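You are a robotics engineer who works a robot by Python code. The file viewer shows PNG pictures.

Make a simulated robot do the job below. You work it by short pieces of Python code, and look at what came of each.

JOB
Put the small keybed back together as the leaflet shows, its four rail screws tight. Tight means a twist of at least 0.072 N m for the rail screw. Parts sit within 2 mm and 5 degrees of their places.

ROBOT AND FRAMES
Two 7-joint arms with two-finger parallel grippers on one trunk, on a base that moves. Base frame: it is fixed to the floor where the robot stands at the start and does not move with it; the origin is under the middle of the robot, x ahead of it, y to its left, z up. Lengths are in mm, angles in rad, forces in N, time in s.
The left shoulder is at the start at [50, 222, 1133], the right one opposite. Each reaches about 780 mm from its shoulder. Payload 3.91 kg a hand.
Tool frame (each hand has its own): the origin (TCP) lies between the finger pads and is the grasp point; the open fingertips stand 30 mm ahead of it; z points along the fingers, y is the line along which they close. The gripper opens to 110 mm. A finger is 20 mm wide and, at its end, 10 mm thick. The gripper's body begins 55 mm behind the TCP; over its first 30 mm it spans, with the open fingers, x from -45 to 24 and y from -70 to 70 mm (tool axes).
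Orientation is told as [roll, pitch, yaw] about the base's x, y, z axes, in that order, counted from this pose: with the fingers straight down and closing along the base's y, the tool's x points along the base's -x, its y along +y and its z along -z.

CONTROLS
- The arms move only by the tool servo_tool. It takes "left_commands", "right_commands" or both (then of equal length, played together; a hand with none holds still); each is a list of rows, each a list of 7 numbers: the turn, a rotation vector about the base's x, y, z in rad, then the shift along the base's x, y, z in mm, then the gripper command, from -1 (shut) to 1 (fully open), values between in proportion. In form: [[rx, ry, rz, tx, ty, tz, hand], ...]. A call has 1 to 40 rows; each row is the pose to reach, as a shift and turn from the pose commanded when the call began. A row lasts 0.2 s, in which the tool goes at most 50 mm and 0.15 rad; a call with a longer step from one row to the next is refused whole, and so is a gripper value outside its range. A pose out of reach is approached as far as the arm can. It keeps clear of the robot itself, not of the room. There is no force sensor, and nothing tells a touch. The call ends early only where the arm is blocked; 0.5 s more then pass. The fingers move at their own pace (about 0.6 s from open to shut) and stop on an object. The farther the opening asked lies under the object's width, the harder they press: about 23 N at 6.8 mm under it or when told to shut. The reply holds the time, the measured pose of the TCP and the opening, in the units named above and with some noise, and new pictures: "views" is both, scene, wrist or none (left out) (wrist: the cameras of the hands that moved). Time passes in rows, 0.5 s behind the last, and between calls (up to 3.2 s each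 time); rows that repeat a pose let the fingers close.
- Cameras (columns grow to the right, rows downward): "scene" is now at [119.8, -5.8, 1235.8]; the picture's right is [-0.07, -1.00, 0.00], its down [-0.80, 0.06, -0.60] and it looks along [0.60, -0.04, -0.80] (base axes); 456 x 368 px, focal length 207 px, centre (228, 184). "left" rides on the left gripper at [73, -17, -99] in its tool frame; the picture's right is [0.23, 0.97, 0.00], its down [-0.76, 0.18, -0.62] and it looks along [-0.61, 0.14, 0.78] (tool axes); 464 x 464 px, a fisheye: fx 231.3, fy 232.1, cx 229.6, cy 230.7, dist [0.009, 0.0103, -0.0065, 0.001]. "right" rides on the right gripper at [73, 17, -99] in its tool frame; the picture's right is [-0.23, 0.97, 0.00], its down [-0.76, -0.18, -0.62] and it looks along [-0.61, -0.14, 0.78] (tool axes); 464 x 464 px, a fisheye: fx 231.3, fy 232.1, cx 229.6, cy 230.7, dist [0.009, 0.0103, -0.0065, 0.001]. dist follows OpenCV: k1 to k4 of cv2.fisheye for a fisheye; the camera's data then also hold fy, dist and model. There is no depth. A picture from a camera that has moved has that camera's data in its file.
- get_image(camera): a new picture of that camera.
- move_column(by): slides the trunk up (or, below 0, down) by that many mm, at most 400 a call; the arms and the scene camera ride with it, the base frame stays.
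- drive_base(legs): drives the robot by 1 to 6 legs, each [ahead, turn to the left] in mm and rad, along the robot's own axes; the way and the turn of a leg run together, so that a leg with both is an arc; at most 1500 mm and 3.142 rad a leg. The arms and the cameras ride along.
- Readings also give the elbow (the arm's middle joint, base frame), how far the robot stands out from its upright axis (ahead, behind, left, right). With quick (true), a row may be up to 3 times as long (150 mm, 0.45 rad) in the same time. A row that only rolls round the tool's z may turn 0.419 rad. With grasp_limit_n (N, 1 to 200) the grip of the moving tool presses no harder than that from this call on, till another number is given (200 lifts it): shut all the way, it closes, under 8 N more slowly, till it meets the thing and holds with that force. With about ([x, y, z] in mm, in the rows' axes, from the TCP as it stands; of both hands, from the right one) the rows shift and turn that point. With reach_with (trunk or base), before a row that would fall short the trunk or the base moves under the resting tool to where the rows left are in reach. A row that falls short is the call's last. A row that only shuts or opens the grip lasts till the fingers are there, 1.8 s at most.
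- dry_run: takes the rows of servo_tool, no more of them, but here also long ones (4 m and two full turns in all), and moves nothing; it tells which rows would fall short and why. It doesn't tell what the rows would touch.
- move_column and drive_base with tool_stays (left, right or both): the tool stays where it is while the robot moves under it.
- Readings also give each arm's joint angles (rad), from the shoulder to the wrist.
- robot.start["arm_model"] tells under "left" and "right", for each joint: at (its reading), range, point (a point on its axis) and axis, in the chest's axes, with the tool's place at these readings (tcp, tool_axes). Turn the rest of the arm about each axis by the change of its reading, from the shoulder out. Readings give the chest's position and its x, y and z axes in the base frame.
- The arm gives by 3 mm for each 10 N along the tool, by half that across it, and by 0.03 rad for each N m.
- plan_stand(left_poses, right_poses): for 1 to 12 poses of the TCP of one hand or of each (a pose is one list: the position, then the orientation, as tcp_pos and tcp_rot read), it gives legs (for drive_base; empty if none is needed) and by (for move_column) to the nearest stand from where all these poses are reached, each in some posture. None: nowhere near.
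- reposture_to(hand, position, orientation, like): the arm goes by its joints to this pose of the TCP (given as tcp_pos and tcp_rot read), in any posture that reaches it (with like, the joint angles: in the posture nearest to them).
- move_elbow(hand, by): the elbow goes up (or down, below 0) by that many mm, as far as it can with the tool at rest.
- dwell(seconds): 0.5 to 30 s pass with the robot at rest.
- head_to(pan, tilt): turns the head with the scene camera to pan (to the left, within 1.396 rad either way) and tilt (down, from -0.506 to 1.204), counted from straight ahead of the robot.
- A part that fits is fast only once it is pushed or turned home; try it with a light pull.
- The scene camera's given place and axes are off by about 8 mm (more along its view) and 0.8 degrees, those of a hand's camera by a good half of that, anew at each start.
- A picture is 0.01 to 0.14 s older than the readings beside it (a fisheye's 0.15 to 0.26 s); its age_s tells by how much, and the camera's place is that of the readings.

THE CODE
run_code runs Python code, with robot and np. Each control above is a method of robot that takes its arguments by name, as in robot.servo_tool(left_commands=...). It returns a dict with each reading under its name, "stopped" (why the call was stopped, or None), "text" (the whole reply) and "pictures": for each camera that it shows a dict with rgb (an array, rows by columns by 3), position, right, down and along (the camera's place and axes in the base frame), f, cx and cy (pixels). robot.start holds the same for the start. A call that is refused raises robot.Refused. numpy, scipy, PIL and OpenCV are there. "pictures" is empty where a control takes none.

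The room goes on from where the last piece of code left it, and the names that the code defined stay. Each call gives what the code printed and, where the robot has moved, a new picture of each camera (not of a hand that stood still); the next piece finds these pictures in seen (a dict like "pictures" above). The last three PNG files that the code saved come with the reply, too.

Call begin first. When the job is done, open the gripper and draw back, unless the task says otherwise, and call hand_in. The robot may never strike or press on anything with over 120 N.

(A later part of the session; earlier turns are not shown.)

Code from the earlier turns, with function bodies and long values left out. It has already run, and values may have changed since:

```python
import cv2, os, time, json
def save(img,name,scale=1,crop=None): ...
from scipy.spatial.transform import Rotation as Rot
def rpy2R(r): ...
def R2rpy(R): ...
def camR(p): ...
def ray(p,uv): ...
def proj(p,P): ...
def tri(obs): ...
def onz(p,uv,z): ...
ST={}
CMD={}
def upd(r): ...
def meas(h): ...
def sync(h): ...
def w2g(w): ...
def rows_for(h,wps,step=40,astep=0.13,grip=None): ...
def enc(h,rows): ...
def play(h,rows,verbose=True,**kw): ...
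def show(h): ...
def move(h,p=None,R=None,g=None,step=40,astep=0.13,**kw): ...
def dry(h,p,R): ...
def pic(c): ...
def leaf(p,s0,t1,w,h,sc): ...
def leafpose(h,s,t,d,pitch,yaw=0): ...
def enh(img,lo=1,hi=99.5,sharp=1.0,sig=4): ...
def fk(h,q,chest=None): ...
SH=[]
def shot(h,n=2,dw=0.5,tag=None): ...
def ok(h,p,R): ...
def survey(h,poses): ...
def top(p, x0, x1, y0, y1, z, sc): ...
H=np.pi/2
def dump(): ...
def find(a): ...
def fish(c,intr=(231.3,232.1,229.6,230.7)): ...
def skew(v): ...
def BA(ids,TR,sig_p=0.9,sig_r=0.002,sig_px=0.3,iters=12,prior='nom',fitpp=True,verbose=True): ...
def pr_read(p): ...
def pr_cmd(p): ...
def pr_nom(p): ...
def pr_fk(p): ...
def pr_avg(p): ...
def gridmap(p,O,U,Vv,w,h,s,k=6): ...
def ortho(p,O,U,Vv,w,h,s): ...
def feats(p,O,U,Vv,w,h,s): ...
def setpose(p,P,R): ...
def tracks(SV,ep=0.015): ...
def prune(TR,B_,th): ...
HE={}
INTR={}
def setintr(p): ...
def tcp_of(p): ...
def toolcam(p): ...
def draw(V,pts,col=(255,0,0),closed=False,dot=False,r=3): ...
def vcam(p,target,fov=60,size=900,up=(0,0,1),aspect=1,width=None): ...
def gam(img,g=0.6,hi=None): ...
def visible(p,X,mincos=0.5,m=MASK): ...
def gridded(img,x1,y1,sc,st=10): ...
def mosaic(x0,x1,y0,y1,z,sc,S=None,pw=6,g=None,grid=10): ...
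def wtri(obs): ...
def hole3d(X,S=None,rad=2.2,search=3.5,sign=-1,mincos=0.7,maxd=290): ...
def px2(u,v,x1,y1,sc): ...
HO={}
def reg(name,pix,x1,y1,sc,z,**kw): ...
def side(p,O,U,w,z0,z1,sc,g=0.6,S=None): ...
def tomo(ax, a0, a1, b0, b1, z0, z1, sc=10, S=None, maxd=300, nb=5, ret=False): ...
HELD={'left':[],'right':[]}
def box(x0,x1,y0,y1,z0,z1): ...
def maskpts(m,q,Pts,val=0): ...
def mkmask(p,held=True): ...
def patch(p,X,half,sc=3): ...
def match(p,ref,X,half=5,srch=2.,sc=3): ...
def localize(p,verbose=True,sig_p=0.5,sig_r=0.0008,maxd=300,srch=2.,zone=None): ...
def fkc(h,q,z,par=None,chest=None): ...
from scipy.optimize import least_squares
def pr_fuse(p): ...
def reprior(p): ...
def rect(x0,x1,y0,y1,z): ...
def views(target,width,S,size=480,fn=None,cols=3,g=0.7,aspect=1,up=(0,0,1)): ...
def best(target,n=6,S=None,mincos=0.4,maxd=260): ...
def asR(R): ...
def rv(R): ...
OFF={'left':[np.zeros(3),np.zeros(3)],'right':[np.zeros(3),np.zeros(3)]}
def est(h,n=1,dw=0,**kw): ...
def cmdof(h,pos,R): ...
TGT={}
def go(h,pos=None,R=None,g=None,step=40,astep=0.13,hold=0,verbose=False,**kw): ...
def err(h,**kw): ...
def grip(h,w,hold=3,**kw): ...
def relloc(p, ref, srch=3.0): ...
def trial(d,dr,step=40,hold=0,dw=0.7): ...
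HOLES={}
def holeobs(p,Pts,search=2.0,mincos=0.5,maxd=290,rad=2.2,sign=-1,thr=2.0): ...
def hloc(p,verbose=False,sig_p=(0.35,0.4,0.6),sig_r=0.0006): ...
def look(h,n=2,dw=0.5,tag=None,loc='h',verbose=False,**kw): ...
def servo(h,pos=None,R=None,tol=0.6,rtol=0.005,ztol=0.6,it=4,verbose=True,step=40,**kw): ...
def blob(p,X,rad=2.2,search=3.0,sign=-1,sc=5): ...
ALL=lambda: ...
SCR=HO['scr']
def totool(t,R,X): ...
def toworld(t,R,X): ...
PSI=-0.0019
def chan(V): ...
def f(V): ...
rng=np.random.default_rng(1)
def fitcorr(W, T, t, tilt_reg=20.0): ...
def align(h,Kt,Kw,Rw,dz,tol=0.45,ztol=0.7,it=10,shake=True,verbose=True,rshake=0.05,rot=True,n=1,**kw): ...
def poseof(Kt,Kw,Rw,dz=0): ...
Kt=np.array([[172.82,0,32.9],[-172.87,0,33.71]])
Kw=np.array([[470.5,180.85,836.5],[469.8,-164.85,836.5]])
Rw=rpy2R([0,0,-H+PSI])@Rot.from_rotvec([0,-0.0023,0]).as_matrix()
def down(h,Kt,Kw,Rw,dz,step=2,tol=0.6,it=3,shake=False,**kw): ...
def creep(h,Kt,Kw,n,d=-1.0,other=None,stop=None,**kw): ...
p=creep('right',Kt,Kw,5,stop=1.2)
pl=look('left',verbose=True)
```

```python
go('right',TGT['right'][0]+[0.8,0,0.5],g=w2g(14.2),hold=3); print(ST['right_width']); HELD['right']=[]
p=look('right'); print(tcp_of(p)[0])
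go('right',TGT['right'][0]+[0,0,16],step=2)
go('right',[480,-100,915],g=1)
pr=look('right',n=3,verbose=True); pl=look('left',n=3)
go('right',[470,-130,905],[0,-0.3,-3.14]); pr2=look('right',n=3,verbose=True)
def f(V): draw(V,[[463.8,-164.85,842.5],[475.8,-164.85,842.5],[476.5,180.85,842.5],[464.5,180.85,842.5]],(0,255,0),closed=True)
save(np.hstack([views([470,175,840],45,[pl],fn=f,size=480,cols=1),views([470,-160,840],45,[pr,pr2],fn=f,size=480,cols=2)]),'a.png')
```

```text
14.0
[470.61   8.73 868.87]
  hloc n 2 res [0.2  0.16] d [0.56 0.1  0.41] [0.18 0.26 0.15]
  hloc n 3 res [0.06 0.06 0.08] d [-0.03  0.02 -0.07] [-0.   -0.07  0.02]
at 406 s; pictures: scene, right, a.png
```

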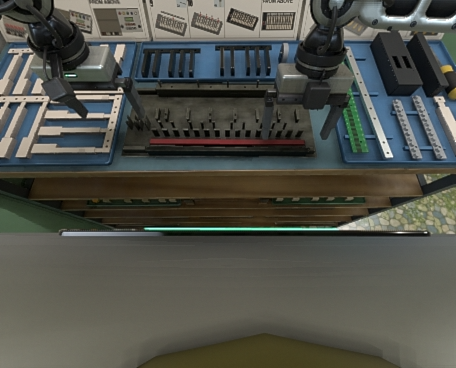

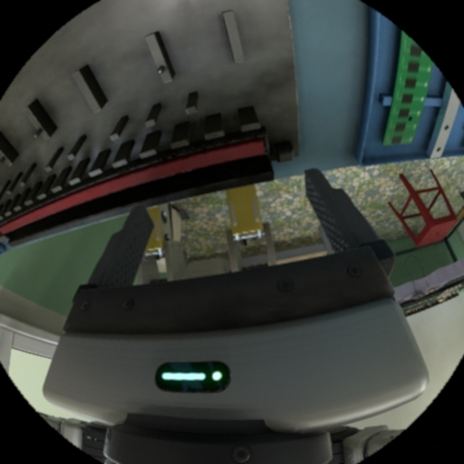

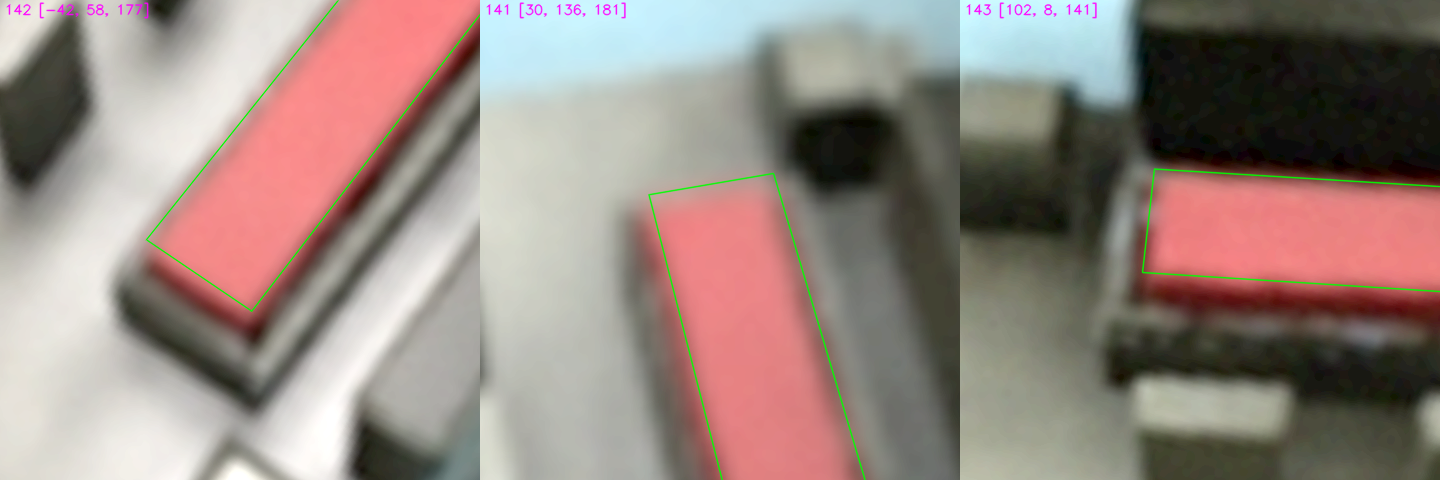

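```python
CH=dict(o=np.array([621.21,7.72]),psi=PSI)
def ch(u,v,z):
    c,s=np.cos(CH['psi']),np.sin(CH['psi']); return np.array([CH['o'][0]+c*u-s*v,CH['o'][1]+s*u+c*v,z])
def chrect(u0,u1,v0,v1,z): return [ch(u0,v0,z),ch(u1,v0,z),ch(u1,v1,z),ch(u0,v1,z)]
def drawpin(V,X,r,z0,z1,col=(255,0,0)):
    d=np.array(X)[:2]-V['position'][:2]; d=d/np.linalg.norm(d); n=np.array([-d[1],d[0]])
    for s in(-1,1): draw(V,[np.r_[X[:2]+s*r*n,z0],np.r_[X[:2]+s*r*n,z1]],col)
    draw(V,[[X[0],X[1],z1]],col,dot=True,r=2)
print([ch(0,v,852)-s for v,s in zip((138.1,42,-42,-138.1),SCR)])
rows=[]
for v in(147,42,-18,-123):
    X=ch(-75.6,v,843)
    def f(V): drawpin(V,X,1.5,839,847); draw(V,chrect(-86,-53.5,v-3,v+3,839),(0,255,0),closed=True)
    rows.append(views(X,24,best(X,6),size=240,fn=f,cols=6))
save(np.vstack(rows),'a.png')
```

```text
[array([-0.02,  0.01, -0.01]), array([ 0.03, -0.01, -0.05]), array([ 0.07, -0.02, -0.08]), array([-0.05,  0.01,  0.21])]
at 406 s; pictures: a.png
```

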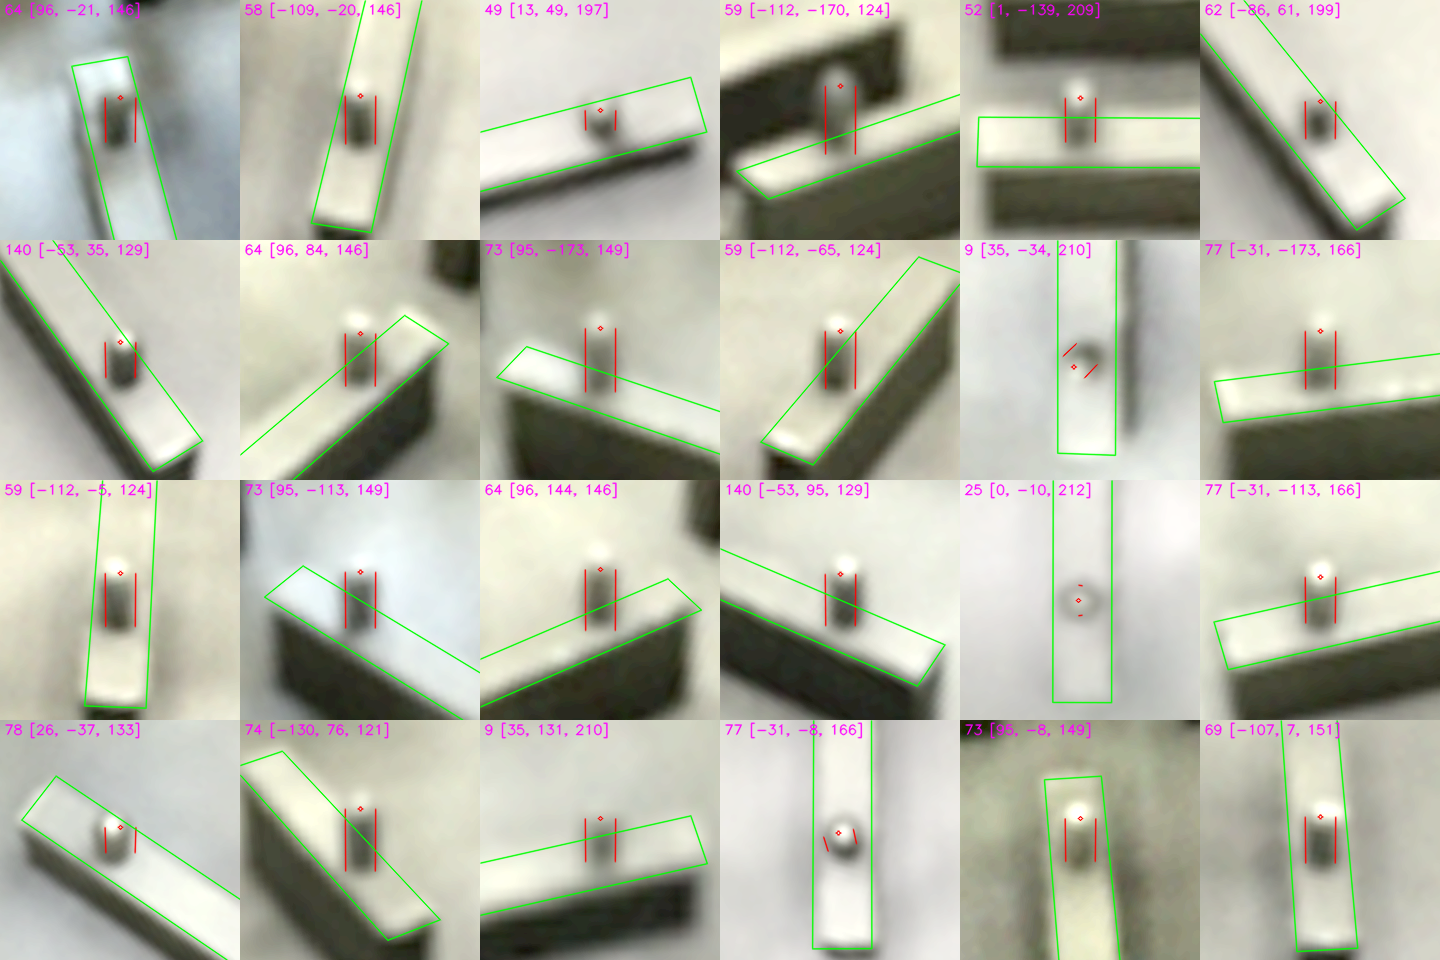

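```python
PINB=np.array([ch(-75.55,v-0.1,839) for v in(-123,-18,42,147)])
go('right',[520,-200,960],[0,0,-H]); go('right',[639,-291.8,920],[0,0,0],g=w2g(42))
p=servo('right',[639,-291.8,876],step=15)
p=servo('right',[639,-291.8,858.7],step=3); hloc(p,True)
def f(V): draw(V,rect(450.3,795.7,-309.9,-273.6,833.5),(0,255,0),closed=True)
save(views([620,-295,835],110,[p],fn=f,size=800,cols=1),'a.png')
```

```text
servo right 4 at [ 639.17 -292.04  875.92] e [ 0.17 -0.24 -0.08] [3.8 3.4 3.7] n 6
  servo right 0 at [ 639.42 -292.37  858.25] e [ 0.42 -0.57 -0.45] [4.  3.3 4.1] n 6
  hloc n 6 res [1.26 0.21 0.04 0.05 0.21 0.18] d [ 0.14 -0.64 -0.06] [-0.11 -0.27  0.16]
at 420 s; pictures: scene, right, a.png
```

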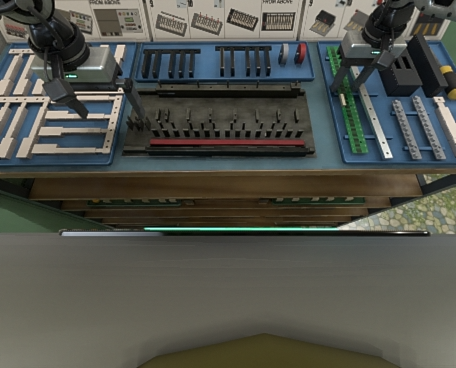

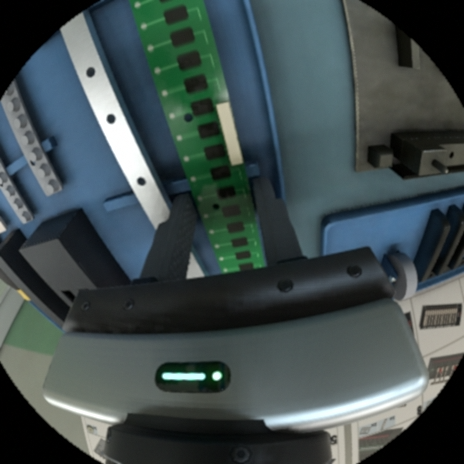

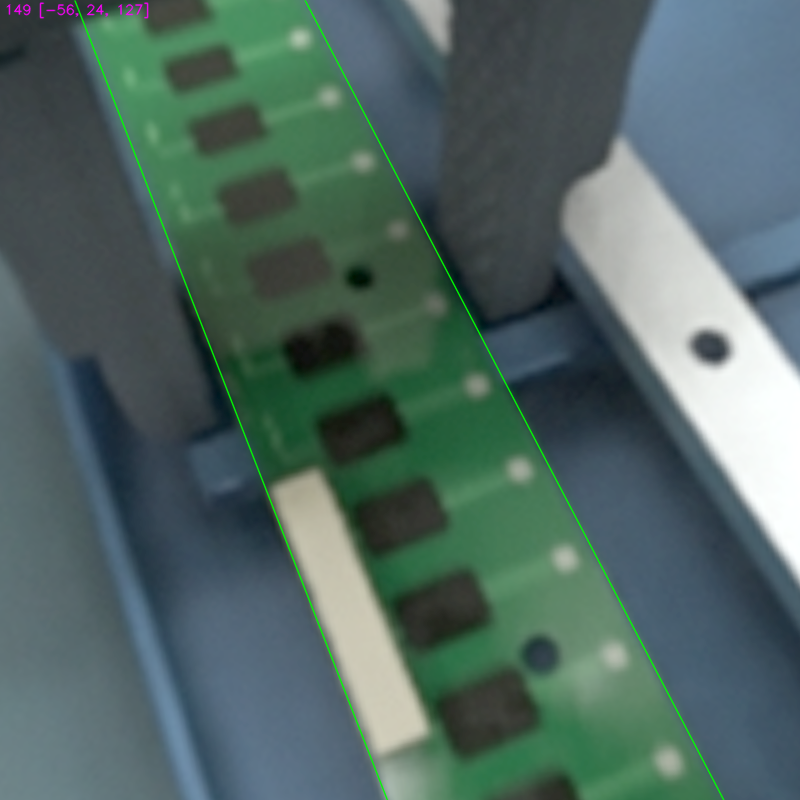

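```python
def inhand(p,ref,pts,guess,half=4,srch=2.5,sig=(1.,1.,1.,.01,.01,.01),verbose=True,thr=0.8):
    # guess=(t,R): tool pose in the frame in which the part lay when ref was taken. Returns that pose refined.
    h=p['name']; q=dict(p); q['mask']=mkmask(p,held=False); t,R=guess; I=INTR[h]
    for rep in range(2):
        setpose(q,t+R@HE[h][0],R@HE[h][1]); obs=[]
        for X in pts:
            r=match(q,ref,np.array(X,float),half=half,srch=srch if rep==0 else 1.4)
            if r is not None and r[1]>thr: obs.append((X,proj(q,r[0])))
        if len(obs)<2: print('  inhand: too few',len(obs)); return guess
        X=np.array([o[0] for o in obs]); uv0=np.array([o[1] for o in obs]); t0,Rg0=guess; piv=t0+Rg0@[0,0,27.]
        def pose(x): Q=Rot.from_rotvec(x[3:]/1000).as_matrix(); return piv+Q@(t0-piv)+x[:3],Q@Rg0
        def rs(x):
            t,R=pose(x); return fish((X-t-R@HE[h][0])@(R@HE[h][1]),I)-uv0
        sg=np.array(sig)*[1,1,1,1000,1000,1000]; x=np.zeros(6); w=np.ones(len(X))
        for k in range(4):
            x=least_squares(lambda x:np.r_[(rs(x)*w[:,None]).ravel()/0.12,x/sg],x).x; en=np.linalg.norm(rs(x),axis=1); w=1/np.sqrt(1+(en/0.3)**4)
        t,R=pose(x)
    if verbose: print('  inhand n',len(obs),'med %.2f'%np.median(en),'shift',x[:3],'rot',x[3:].round(1))
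    return t,R
def corners(ref,x0,x1,y0,y1,z,n=60,md=5,poly=None):
    sc=3; g=cv2.cvtColor(ortho(ref,[x1,y1,z],[0,-1,0],[-1,0,0],y1-y0,x1-x0,sc),cv2.COLOR_RGB2GRAY)
    G=gridmap(ref,[x1,y1,z],[0,-1,0],[-1,0,0],y1-y0,x1-x0,sc); m=cv2.erode(cv2.remap(ref['mask'],G[...,0],G[...,1],cv2.INTER_NEAREST),np.ones((41,41))); m[G[...,2]<0.55]=0
    c=cv2.goodFeaturesToTrack(g,n,0.02,md*sc,mask=m,blockSize=15).reshape(-1,2); return np.c_[x1-c[:,1]/sc,y1-c[:,0]/sc,np.full(len(c),z)]
ref=look('right',n=3,dw=0); tg,Rg=tcp_of(ref); del HOLES['pcb']
FP=corners(ref,500,720,-306,-282,833.5); print(len(FP))
grip('right',0,hold=4)
go('right',[639,-291.8,871],step=3); HELD['right']=[box(-160,190,-19,19,18,28)]
p=look('right',n=3,verbose=True); GP=inhand(p,ref,FP,(tg,Rg))
Kt=totool(*GP,HO['pcb']); print(Kt)
```

```text
60
  grip right asked 0 reads 34.9
  hloc n 4 res [1.27 0.05 0.04 0.09] d [-0.19 -0.2   0.37] [ 0.08 -0.1  -0.04]
  inhand n 54 med 0.08 shift [-0.04  0.52 -0.07] rot [0.9 0.  0.9]
[[-107.26   -6.37   24.27]
 [  -2.24   -5.93   24.68]
 [  57.72   -5.67   24.92]
 [ 162.69   -5.21   25.01]]
at 423 s; pictures: scene, right
```

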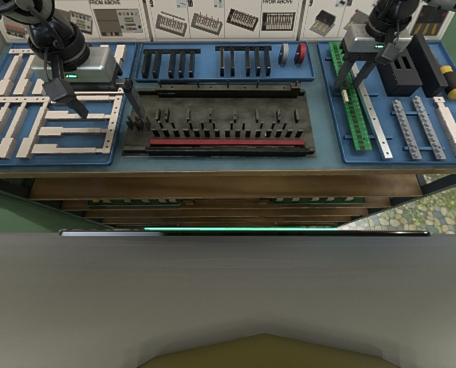

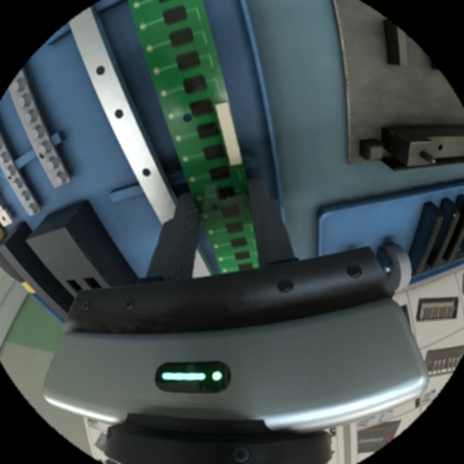

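```python
def Rz(a): return Rot.from_rotvec([0,0,a]).as_matrix()
def yawfit(K0,K1):
    a=np.array(K0)[:,:2]-np.mean(K0,0)[:2]; b=np.array(K1)[:,:2]-np.mean(K1,0)[:2]
    return np.arctan2((a[:,0]*b[:,1]-a[:,1]*b[:,0]).sum(),(a*b).sum())
K0=HO['pcb'].copy(); K0[:,2]=833.5; Kt=totool(*GP,K0); Kw=PINB+[0,0,1.6]; yaw=yawfit(K0,Kw); Rw=Rz(yaw)@GP[1]; print(yaw,toworld(poseof(Kt,Kw,Rw),Rw,Kt)-Kw,poseof(Kt,Kw,Rw))
go('left',[580,255,920])
go('right',[635,-291.8,925],step=15)
go('right',[560,-160,925],[0,0,-H/2],step=25,astep=0.09)
go('right',poseof(Kt,Kw,Rw,55),Rw,step=25,astep=0.09)
go('right',poseof(Kt,Kw,Rw,22),step=10)
p=look('right',n=3,verbose=True); GP=inhand(p,ref,FP,GP); Kt=totool(*GP,K0); Rw=Rz(yaw)@GP[1]; go('right',poseof(Kt,Kw,Rw,22),Rw)
p=align('right',Kt,Kw,Rw,22,tol=0.5,ztol=1.0,rshake=0.04)
pl=look('left',verbose=True); t,R=tcp_of(p)
def f(V):
    draw(V,toworld(t,R,Kt),(255,0,255),dot=True)
    for X in PINB: drawpin(V,X,1.5,839,848)
save(np.hstack([views([548,150,850],80,[pl],fn=f,size=700,cols=1),views([560,30,855],160,[p],fn=f,size=700,cols=1)]),'a.png')
```

```text
-1.5733648821677655 [[ 0.    0.01  0.  ]
 [-0.    0.03  0.  ]
 [-0.   -0.01  0.  ]
 [ 0.   -0.03  0.  ]] [551.42  -8.03 865.28]
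  hloc n 2 res [0.16 0.15] d [ 0.88 -0.02  0.08] [0.13 0.34 0.13]
  inhand n 55 med 0.18 shift [-0.02  0.05  0.01] rot [ 5.  -0.5 -0.1]
  align 0 mean [0.82 0.34 0.55] lat 2.00 latr 1.16 zspread 1.39 er [ 5.1 11.2  8.6] n 2
  align 1 mean [ 0.17  0.33 -1.72] lat 0.44 latr 0.16 zspread 0.91 er [-3.4  3.1 -1.2] n 2
  align 2 mean [0.28 0.22 0.19] lat 0.44 latr 0.12 zspread 1.19 er [-4.4  3.1 -0.8] n 2
  align 3 mean [ 0.38 -0.19  0.54] lat 0.92 latr 0.51 zspread 0.07 er [-0.3 -6.3 -3.8] n 2
  align 4 mean [-0.46 -0.03  0.25] lat 0.80 latr 0.35 zspread 0.73 er [2.7 1.  2.6] n 2
  align 5 mean [-0.32  0.12  0.28] lat 0.67 latr 0.35 zspread 0.70 er [2.6 1.  2.6] n 2
  align 6 mean [-0.01 -0.17 -0.5 ] lat 0.54 latr 0.50 zspread 0.45 er [1.7 0.6 3.7] n 2
  align 7 mean [0.11 0.2  0.56] lat 0.26 latr 0.05 zspread 0.80 er [ 3.  -0.2  0.3] n 2
  hloc n 11 res [0.92 0.13 0.13 0.05 0.1  0.05 0.05 0.04 0.06 0.07 0.06] d [-0.32  0.35 -0.16] [ 0.15  0.31 -0.16]
at 443 s; pictures: scene, right, left, a.png
```

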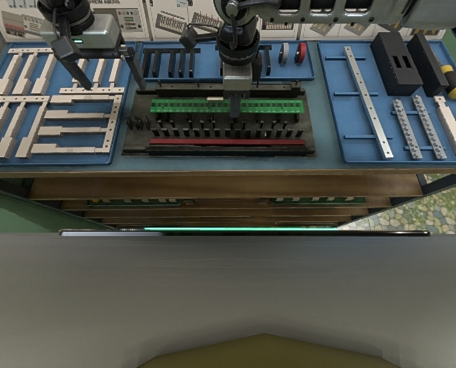

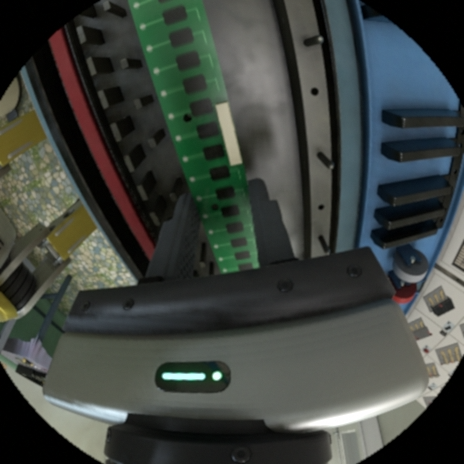

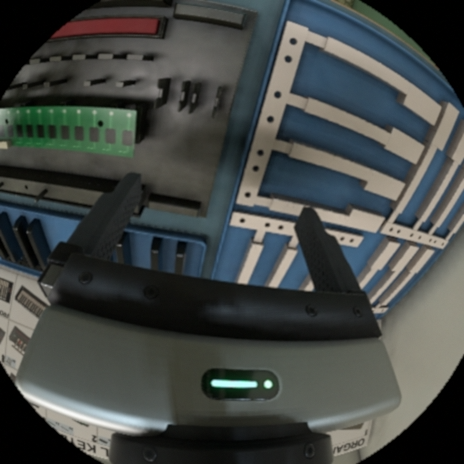

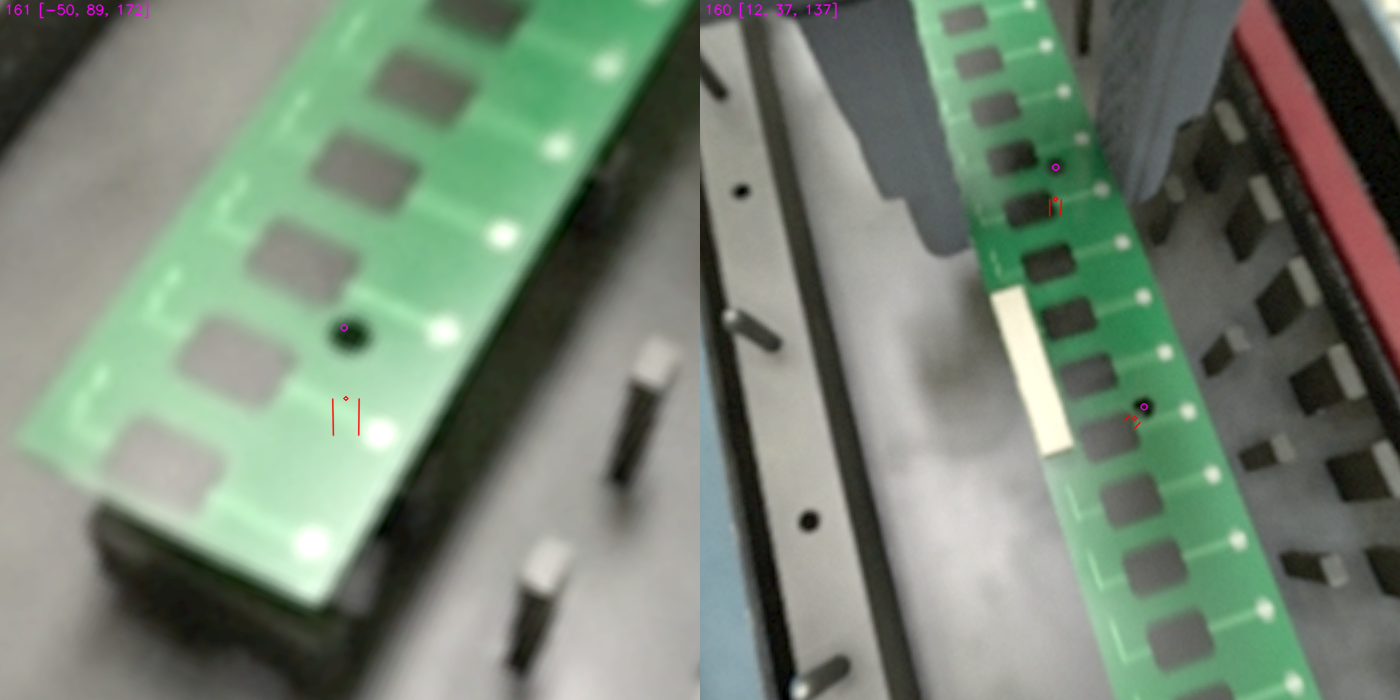

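```python
SCRV=np.array([138.1,42,-42,-138.1])
def setch():
    global SCR,PINB
    SCR=np.array([ch(0,v,852) for v in SCRV]); PINB=np.array([ch(-75.55,v-0.1,839) for v in(-123,-18,42,147)])
    if 'scr' in HOLES: HOLES['scr']=SCR
def chobs(S,z=852):
    keep=HOLES.pop('scr',None); out=[]
    for q in S:
        q=dict(q); hloc(q); P_=SCR.copy(); P_[:,2]=z
        for i,b in holeobs(q,P_,search=2.5,mincos=0.6): out.append((q['id'],i,q['nloc'],*(b-P_[i])[:2]))
    if keep is not None: HOLES['scr']=keep
    return np.array(out)
print(chobs(SH[121:]))
```

```text
[[121.     1.     0.    -0.1   -0.09]
 [121.     2.     0.    -0.25  -0.24]
 [122.     1.     0.    -0.24  -0.45]
 [122.     2.     0.    -0.31  -0.41]
 [123.     1.     0.    -0.08  -0.31]
 [123.     2.     0.    -0.16  -0.38]
 [124.     1.     0.     0.65  -0.62]
 [124.     2.     0.     0.6   -0.69]
 [125.     1.     0.     0.98  -0.45]
 [125.     2.     0.     0.85  -0.87]
 [126.     1.     0.     0.97  -0.49]
 [126.     2.     0.     0.8   -0.76]
 [127.     1.     0.    -0.12  -0.24]
 [127.     2.     0.    -0.17  -0.05]
 [129.     1.     0.     1.25  -0.89]
 [129.     2.     0.     1.09  -1.28]
 [130.     1.     0.     0.86  -0.67]
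 [130.     2.     0.     0.67  -1.15]
 [131.     1.     0.     0.08  -0.57]
 [132.     1.     0.     0.34  -0.17]
 [134.     1.     0.     0.4   -0.57]
 [135.     1.     0.    -0.    -0.54]
 [136.     1.     0.     0.56  -0.62]
 [137.     1.     0.     0.91  -0.36]
 [138.     1.     0.     0.33  -0.52]
 [140.     1.     0.    -0.77  -0.67]
 [141.     2.     0.    -1.06  -0.03]
 [141.     3.     0.    -1.04   0.1 ]
 [144.     3.     3.    -0.82   0.46]
 [145.     3.     3.    -0.81   0.36]
 [146.     3.     3.    -0.86   0.29]
 [147.     3.     3.    -1.05   0.19]
 [148.     3.     3.    -0.98   0.06]
 [151.     3.     3.    -0.97   0.23]
 [152.     1.     0.    -1.03   0.07]
 [152.     2.     0.    -0.98  -0.1 ]
 [153.     1.     0.    -0.81  -0.41]
 [153.     2.     0.    -0.79  -0.5 ]
 [154.     1.     0.    -0.42  -0.8 ]
 [154.     2.     0.    -0.52  -1.  ]
 [155.     1.     0.    -0.76  -0.59]
 [155.     2.     0.    -0.76  -0.63]
 [156.     1.     0.    -0.63   0.06]
 [156.     2.     0.    -0.68  -0.13]
 [157.     1.     0.    -0.66  -0.33]
 [157.     2.     0.    -0.64  -0.68]
 [158.     1.     0.    -0.61  -0.03]
 [158.     2.     0.    -0.62  -0.34]
 [159.     1.     0.    -1.03  -0.07]
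 [159.     2.     0.    -0.95  -0.01]
 [160.     1.     0.    -0.78   0.05]
 [160.     2.     0.    -0.85   0.08]]
at 443 s; pictures: none, as the robot has not moved
```

```python
def chobs(S,z=852,mincos=0.5):
    keep=HOLES.pop('scr',None); out=[]
    for q in S:
        q=dict(q); hloc(q); P_=SCR.copy(); P_[:,2]=z
        for i,b in holeobs(q,P_,search=2.5,mincos=mincos): out.append((q['id'],i,q['nloc'],*(b-P_[i])[:2]))
    if keep is not None: HOLES['scr']=keep
    return np.array(out)
pl=look('left',n=4); print(chobs([pl]))
CH['o']=CH['o']+[-0.87,0.25]; setch(); Kw=PINB+[0,0,1.6]
hloc(pl,True); TGT['right']=(poseof(Kt,Kw,Rw,22),Rw); OFF['right'][0]=CMD['right'][0]-TGT['right'][0]
p=down('right',Kt,Kw,Rw,11.5,tol=0.45,shake=True,it=6)
pl=look('left',n=3,verbose=True); t,R=tcp_of(p)
print('end hole seen by left minus predicted',[b-toworld(t,R,Kt)[i] for i,b in holeobs(pl,toworld(t,R,Kt))])
save(np.hstack([views([548,150,850],60,[pl],fn=f,size=700,cols=1),views([548,48,850],40,[p],fn=f,size=700,cols=1)]),'a.png')
```

```text
[[162.     1.    10.    -1.19   0.31]]
  hloc n 11 res [0.12 0.09 0.06 0.11 0.07 0.05 0.07 0.07 0.07 0.06 0.2 ] d [-0.3   0.37 -0.14] [ 0.2   0.36 -0.38]
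  align 0 mean [-0.25 -0.09 -0.72] lat 0.33 latr 0.08 zspread 0.54 er [ 2.  -0.1 -0.6] n 2
  align 1 mean [-0.31 -0.08  0.29] lat 0.35 latr 0.06 zspread 0.51 er [ 1.9 -0.3 -0.3] n 2
  hloc n 11 res [0.11 0.1  0.07 0.11 0.08 0.06 0.09 0.06 0.08 0.04 0.19] d [-0.3   0.37 -0.13] [ 0.21  0.34 -0.33]
end hole seen by left minus predicted [array([ 0.03, -0.05,  0.  ]), array([-0.27, -0.04,  0.  ])]
at 447 s; pictures: scene, right, a.png
```

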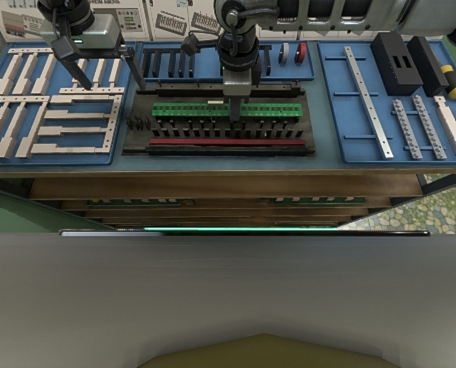

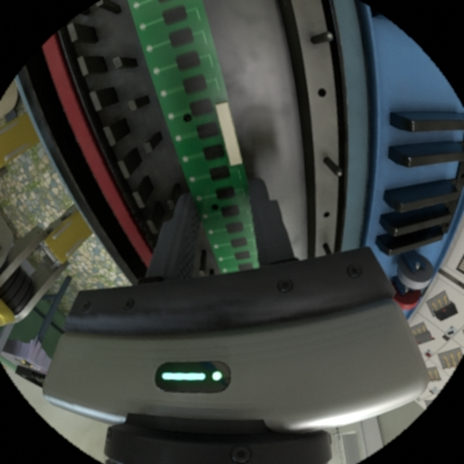

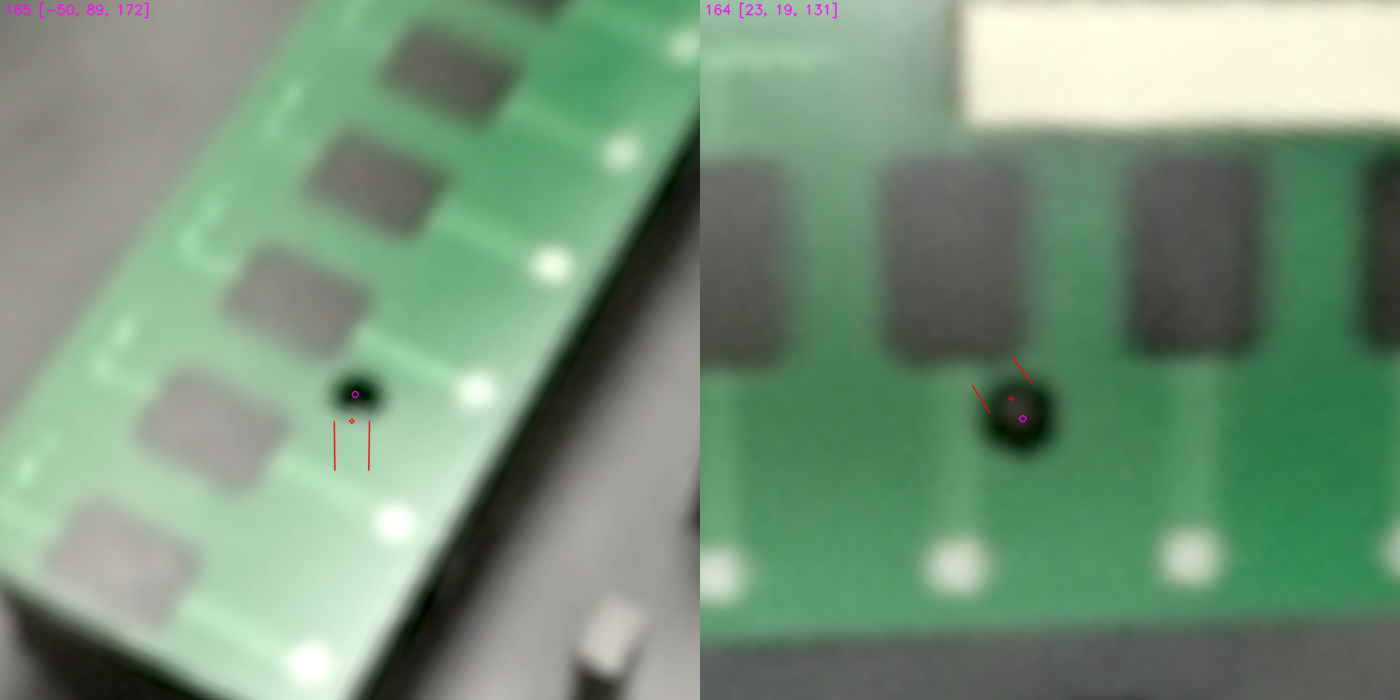

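```python
go('right',TGT['right'][0]+[0.3,0,0]); TGT['right']=(TGT['right'][0]-[0.3,0,0],Rw); OFF['right'][0]+=[0.3,0,0]
p=creep('right',Kt,Kw,7,stop=1.3)
g2=inhand(p,ref,FP,GP)
pl=look('left',n=3); t,R=tcp_of(p)
save(np.hstack([views([548,150,845],60,[pl],fn=f,size=700,cols=1),views([548,48,845],40,[p],fn=f,size=700,cols=1)]),'a.png')
```

```text
creep e [-0.27 -0.2  11.41] z each [11.04 11.33 11.49 11.78] lag 0.83 er [2.7 0.3 0.7] w 34.9
  creep e [ 0.54 -0.4   9.78] z each [ 9.4   9.69  9.86 10.16] lag 0.20 er [ 2.8 -0.   0.4] w 34.9
  creep e [ 0.71 -0.59  8.52] z each [8.19 8.45 8.59 8.85] lag -0.05 er [ 2.5  0.2 -0.1] w 34.9
  creep e [ 0.54 -0.5   7.39] z each [7.04 7.32 7.47 7.74] lag -0.17 er [ 2.6 -0.6  0.9] w 34.9
  creep e [ 0.38 -0.44  6.39] z each [6.08 6.32 6.46 6.7 ] lag -0.18 er [ 2.3  0.9 -0.1] w 34.9
  creep e [ 0.45 -0.4   5.23] z each [4.89 5.16 5.31 5.58] lag -0.35 er [ 2.5  3.2 -1.8] w 34.9
  creep e [ 0.43 -0.53  4.02] z each [3.74 3.95 4.08 4.29] lag -0.54 er [ 2.1 -0.  -0.5] w 34.9
  inhand n 54 med 0.18 shift [-0.    0.01  0.02] rot [ 2.2  0.6 -0.6]
at 455 s; pictures: scene, right, a.png
```

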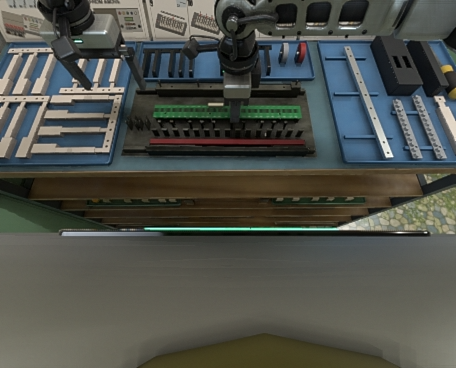

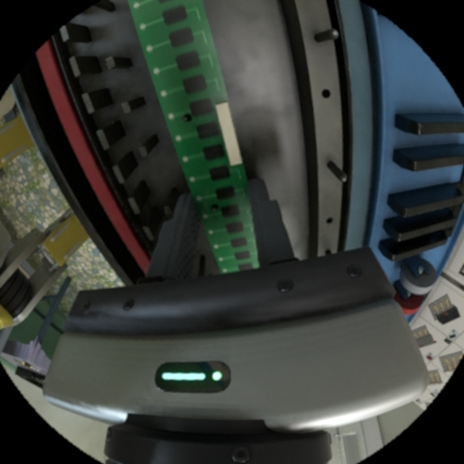

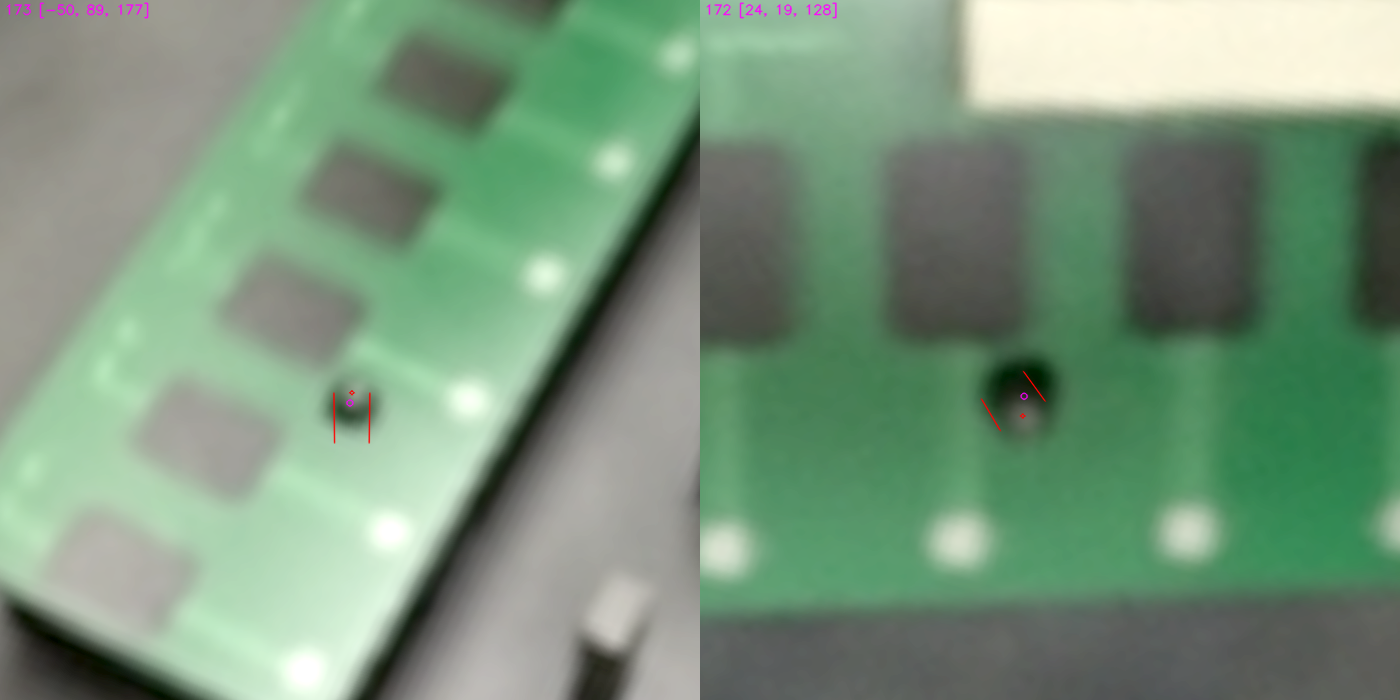

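```python
OFF['right'][0]+=[-0.4,0.4,0]
p=creep('right',Kt,Kw,5,stop=0.5)
grip('right',39.5); HELD['right']=[]
go('right',TGT['right'][0]+[0,0,25],step=3)
go('right',[580,-40,915],g=1); a=look('right',n=3,tag='close',verbose=True)
go('right',[560,-130,915]); b=look('right',n=3,tag='close',verbose=True)
go('right',[560,-110,915],[0,0,-0.5]); c=look('right',n=3,tag='close',verbose=True)
pl=look('left',n=3,tag='close',verbose=True)
def f(V):
    for X in PINB: drawpin(V,X,1.5,840.6,848)
save(np.vstack([np.hstack([views(PINB[3],45,[pl],fn=f,cols=1),views(PINB[1],45,[a],fn=f,cols=1),views(PINB[0],45,[b],fn=f,cols=1)]),views([550,-60,840],300,[c],size=1440,aspect=2.5,cols=1)]),'a.png')
print(chobs([a,b,c,pl]))
```

```text
creep e [0.34 0.37 2.93] z each [2.68 2.88 2.99 3.18] lag -0.62 er [ 1.8 -0.5  0.2] w 34.9
  creep e [0.33 0.38 2.92] z each [2.66 2.86 2.97 3.17] lag 0.37 er [ 1.9 -0.4  0.2] w 34.9
  creep e [0.3  0.4  1.88] z each [1.49 1.79 1.96 2.26] lag 0.30 er [2.9 0.2 0.2] w 34.9
  creep e [0.16 0.5  1.01] z each [0.67 0.94 1.09 1.36] lag 0.44 er [ 2.5  0.3 -0.1] w 34.9
  creep e [0.21 0.5  0.96] z each [0.63 0.89 1.03 1.29] lag 1.39 er [ 2.5  1.3 -0.7] w 34.9
  grip right asked 39.5 reads 40.2
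  hloc n 3 res [0.07 0.1  0.09] d [-0.24  0.53 -0.17] [ 0.16 -0.07 -0.17]
  hloc n 2 res [0.06 0.03] d [-0.22  0.39 -0.19] [ 0.13 -0.09 -0.11]
  hloc n 3 res [0.09 0.03 0.07] d [ 0.08 -0.02 -0.08] [-0.09  0.02 -0.11]
  hloc n 11 res [0.12 0.1  0.05 0.12 0.08 0.07 0.1  0.06 0.1  0.05 0.15] d [-0.45  0.29 -0.43] [ 0.31  0.36 -0.31]
[[179.     1.     0.     0.31  -0.59]
 [179.     2.     0.     0.35  -0.69]
 [179.     3.     0.     0.17  -0.74]
 [180.     2.     0.     0.3   -0.42]
 [180.     3.     0.     0.29  -0.53]
 [181.     1.     0.     0.06   0.15]
 [181.     2.     0.    -0.06   0.02]
 [181.     3.     0.    -0.12  -0.01]
 [182.     1.    10.    -0.26  -0.01]]
at 469 s; pictures: scene, right, a.png
```

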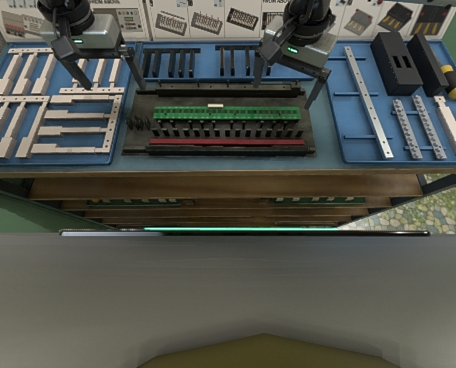

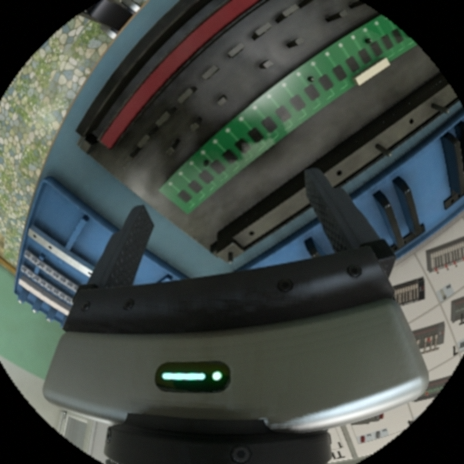

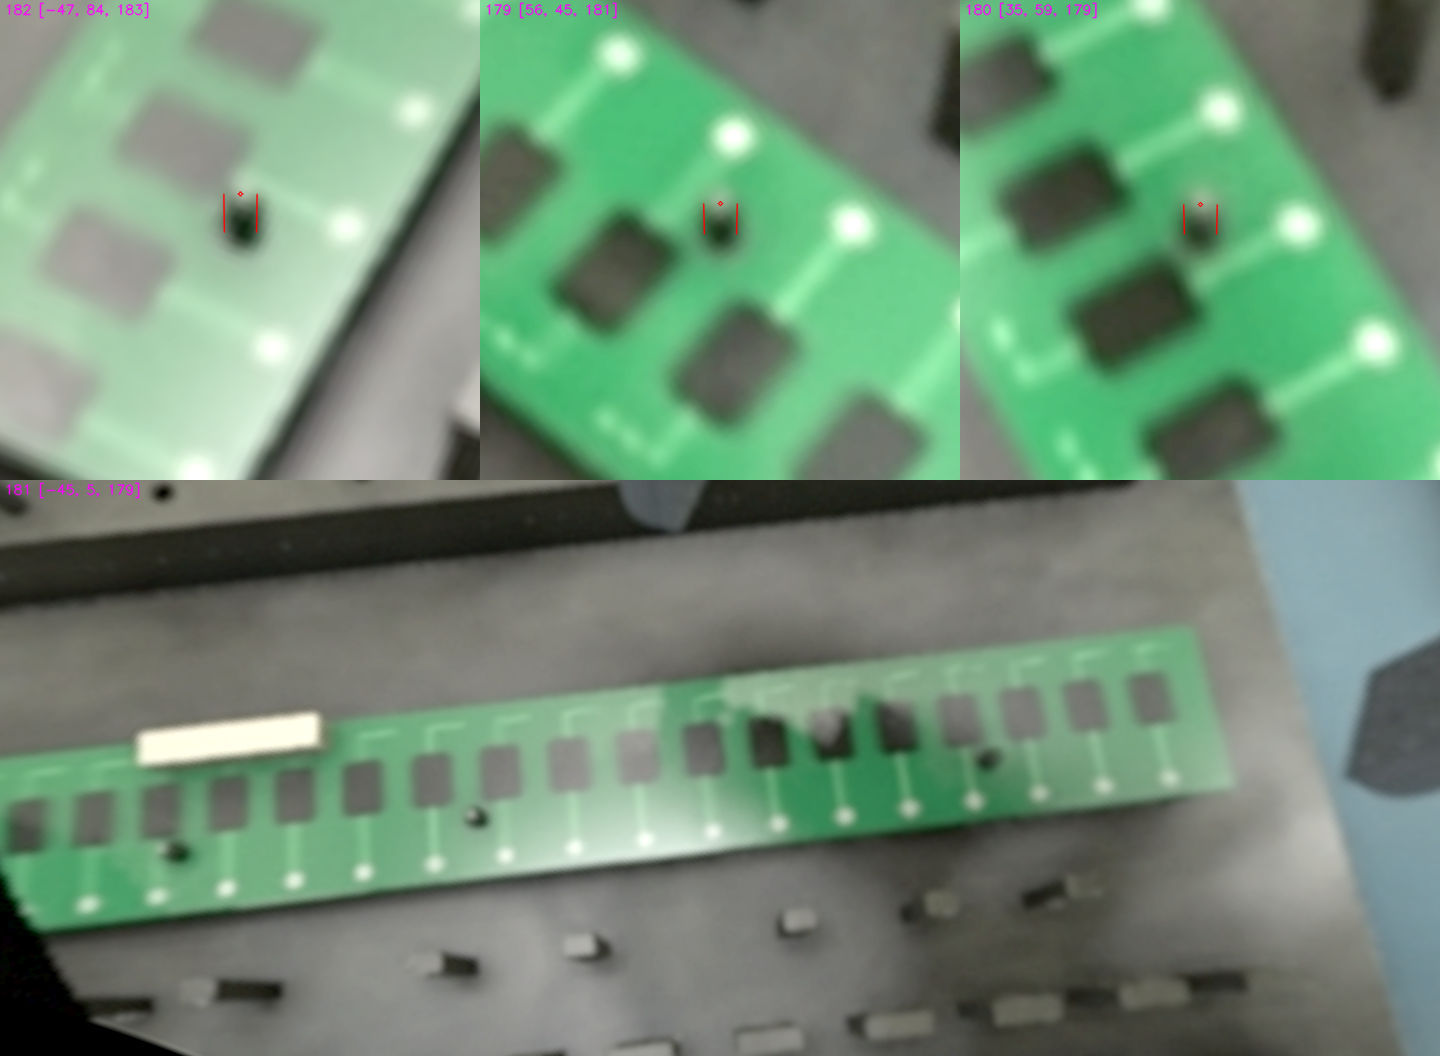

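```python
S0=[q for q in SH[:84] if q['tag'] in('survey','close')]
d0=np.array([hole3d([455+13.71*k,-306.3,833.5],S=S0,rad=1.6,sign=1,search=2.5)[0] for k in(1,3,8,12,16,20,23)]); print(d0)
def tray2ch(X):
    X=np.array(X,float); return (X-K0.mean(0))@Rz(yaw).T+Kw.mean(0)
d1=np.array([hole3d(tray2ch(X),S=[a,b,c,pl],rad=1.6,sign=1,search=2.5,mincos=0.55)[0] for X in d0]); print(d1-tray2ch(d0))
def f(V):
    draw(V,rect(434.2,596.8,-423.9,-402.9,834.4),(0,255,0),closed=True); draw(V,rect(434.2,610.6,-477.4,-456.4,834.4),(0,255,0),closed=True)
save(np.vstack([views([590,-413,835],45,best([590,-413,835],4,S=S0),size=360,cols=4,fn=f),views([445,-467,835],45,best([445,-467,835],4,S=S0),size=360,cols=4,fn=f)]),'a.png')
```

```text
[[ 468.18 -306.32  833.5 ]
 [ 496.17 -306.2   833.54]
 [ 564.18 -306.2   833.5 ]
 [ 618.56 -306.1   833.41]
 [ 675.48 -306.01  833.49]
 [ 729.74 -306.16  833.33]
 [ 770.4  -305.92  833.43]]
[[  nan   nan   nan]
 [  nan   nan   nan]
 [ 0.16  0.33  0.86]
 [ 0.3   0.46  1.3 ]
 [-0.57  0.86 -1.71]
 [ 0.55  0.85  1.74]
 [ 0.29  1.2   1.57]]
at 469 s; pictures: a.png
```

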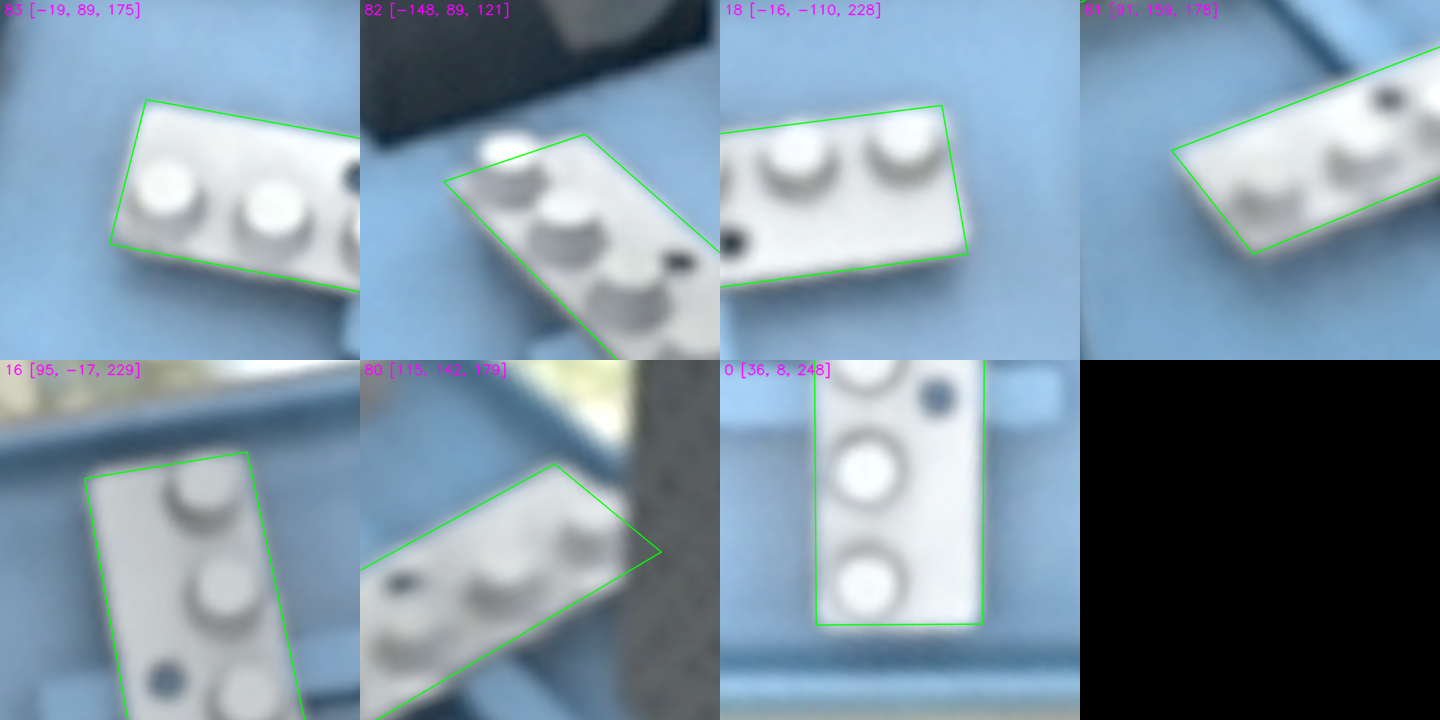

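```python
_=tomo('y',115,90,550,562,828,850,14,S=S0); _2=tomo('y',-50,-75,550,562,828,850,14,S=S0); _3=tomo('x',525,580,101.5,104.5,828,850,14,S=S0)
save(np.hstack([_,_2,_3]),'a.png')
go('right',[520,-300,960],[0,0,0])
N1=[]
for pos,rp in [([600,130,915],[0,0,0]),([590,110,915],[0,-0.55,0]),([520,110,915],[0,0,3.14]),([580,100,915],[0,0,H]),([560,-20,915],[0,0,H])]:
    go('left',pos,rp); N1.append(look('left',n=2,tag='close',verbose=True))
go('left',[580,250,930],[0,0,0])
d1=np.array([hole3d(tray2ch(X)+[0,0,1],S=N1+[a,b,c,pl],rad=1.6,sign=1,search=2.5,mincos=0.55)[0] for X in d0]); print(d1,d1-tray2ch(d0))
```

```text
24 views [-27.  56.] [((96.6), (842.5), 64), ((99.1), (828.4), 69), ((99.6), (838.6), 100), ((102.0), (836.6), 51), ((102.7), (829.9), 52), ((104.2), (828.8), 53), ((104.4), (831.3), 57), ((105.3), (835.0), 99), ((106.2), (839.6), 89), ((106.4), (829.4), 57), ((108.1), (832.9), 60), ((108.4), (843.1), 55)]
31 views [-53.  33.] [((-68.5), (832.9), 58), ((-67.6), (828.6), 57), ((-66.4), (828.3), 52), ((-66.4), (838.4), 92), ((-65.1), (835.6), 72), ((-64.4), (832.2), 50), ((-63.0), (830.5), 53), ((-62.9), (832.6), 57), ((-62.4), (828.7), 49), ((-61.9), (831.3), 56), ((-60.6), (836.3), 79), ((-59.9), (839.2), 90), ((-59.6), (828.4), 100), ((-57.2), (829.7), 48), ((-54.1), (844.0), 56), ((-51.6), (845.9), 49)]
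23 views [-35.  48.] [((532.7), (843.1), 43), ((533.6), (837.5), 47), ((534.3), (835.3), 40), ((535.0), (839.6), 100), ((535.3), (828.4), 48), ((567.1), (828.4), 41), ((567.1), (836.8), 46), ((567.9), (840.1), 51)]
  hloc n 10 res [0.09 0.02 0.04 0.04 0.04 0.03 0.06 0.2  0.21 0.08] d [ 0.24 -0.08 -0.25] [-0.29  0.14 -0.52]
  hloc n 4 res [0.1  0.19 0.14 0.17] d [ 0.22  0.03 -0.21] [-0.16  0.06 -0.6 ]
  hloc n 9 res [0.07 0.05 0.06 0.15 0.18 0.04 0.49 0.11 0.1 ] d [-0.02  0.21  0.28] [-0.07  0.29 -0.77]
  hloc n 2 res [0.09 0.22] d [0.69 0.21 0.02] [ 0.05 -0.27 -0.2 ]
  hloc n 3 res [0.11 0.08 0.08] d [0.29 0.11 0.  ] [ 0.05 -0.03 -0.18]
[[ 536.48  164.41  841.73]
 [ 536.51  136.09  841.77]
 [ 536.6    67.89  841.55]
 [ 536.64   13.58  841.64]
 [ 536.55  -43.2   841.7 ]
 [ 536.6   -97.36  841.9 ]
 [ 536.5  -137.69  841.91]] [[-0.08  0.95  1.13]
 [-0.09  0.62  1.13]
 [ 0.16  0.43  0.95]
 [ 0.25  0.5   1.12]
 [ 0.21  0.65  1.11]
 [ 0.55  0.75  1.47]
 [ 0.31  1.08  1.38]]
at 488 s; pictures: scene, right, left, a.png
```

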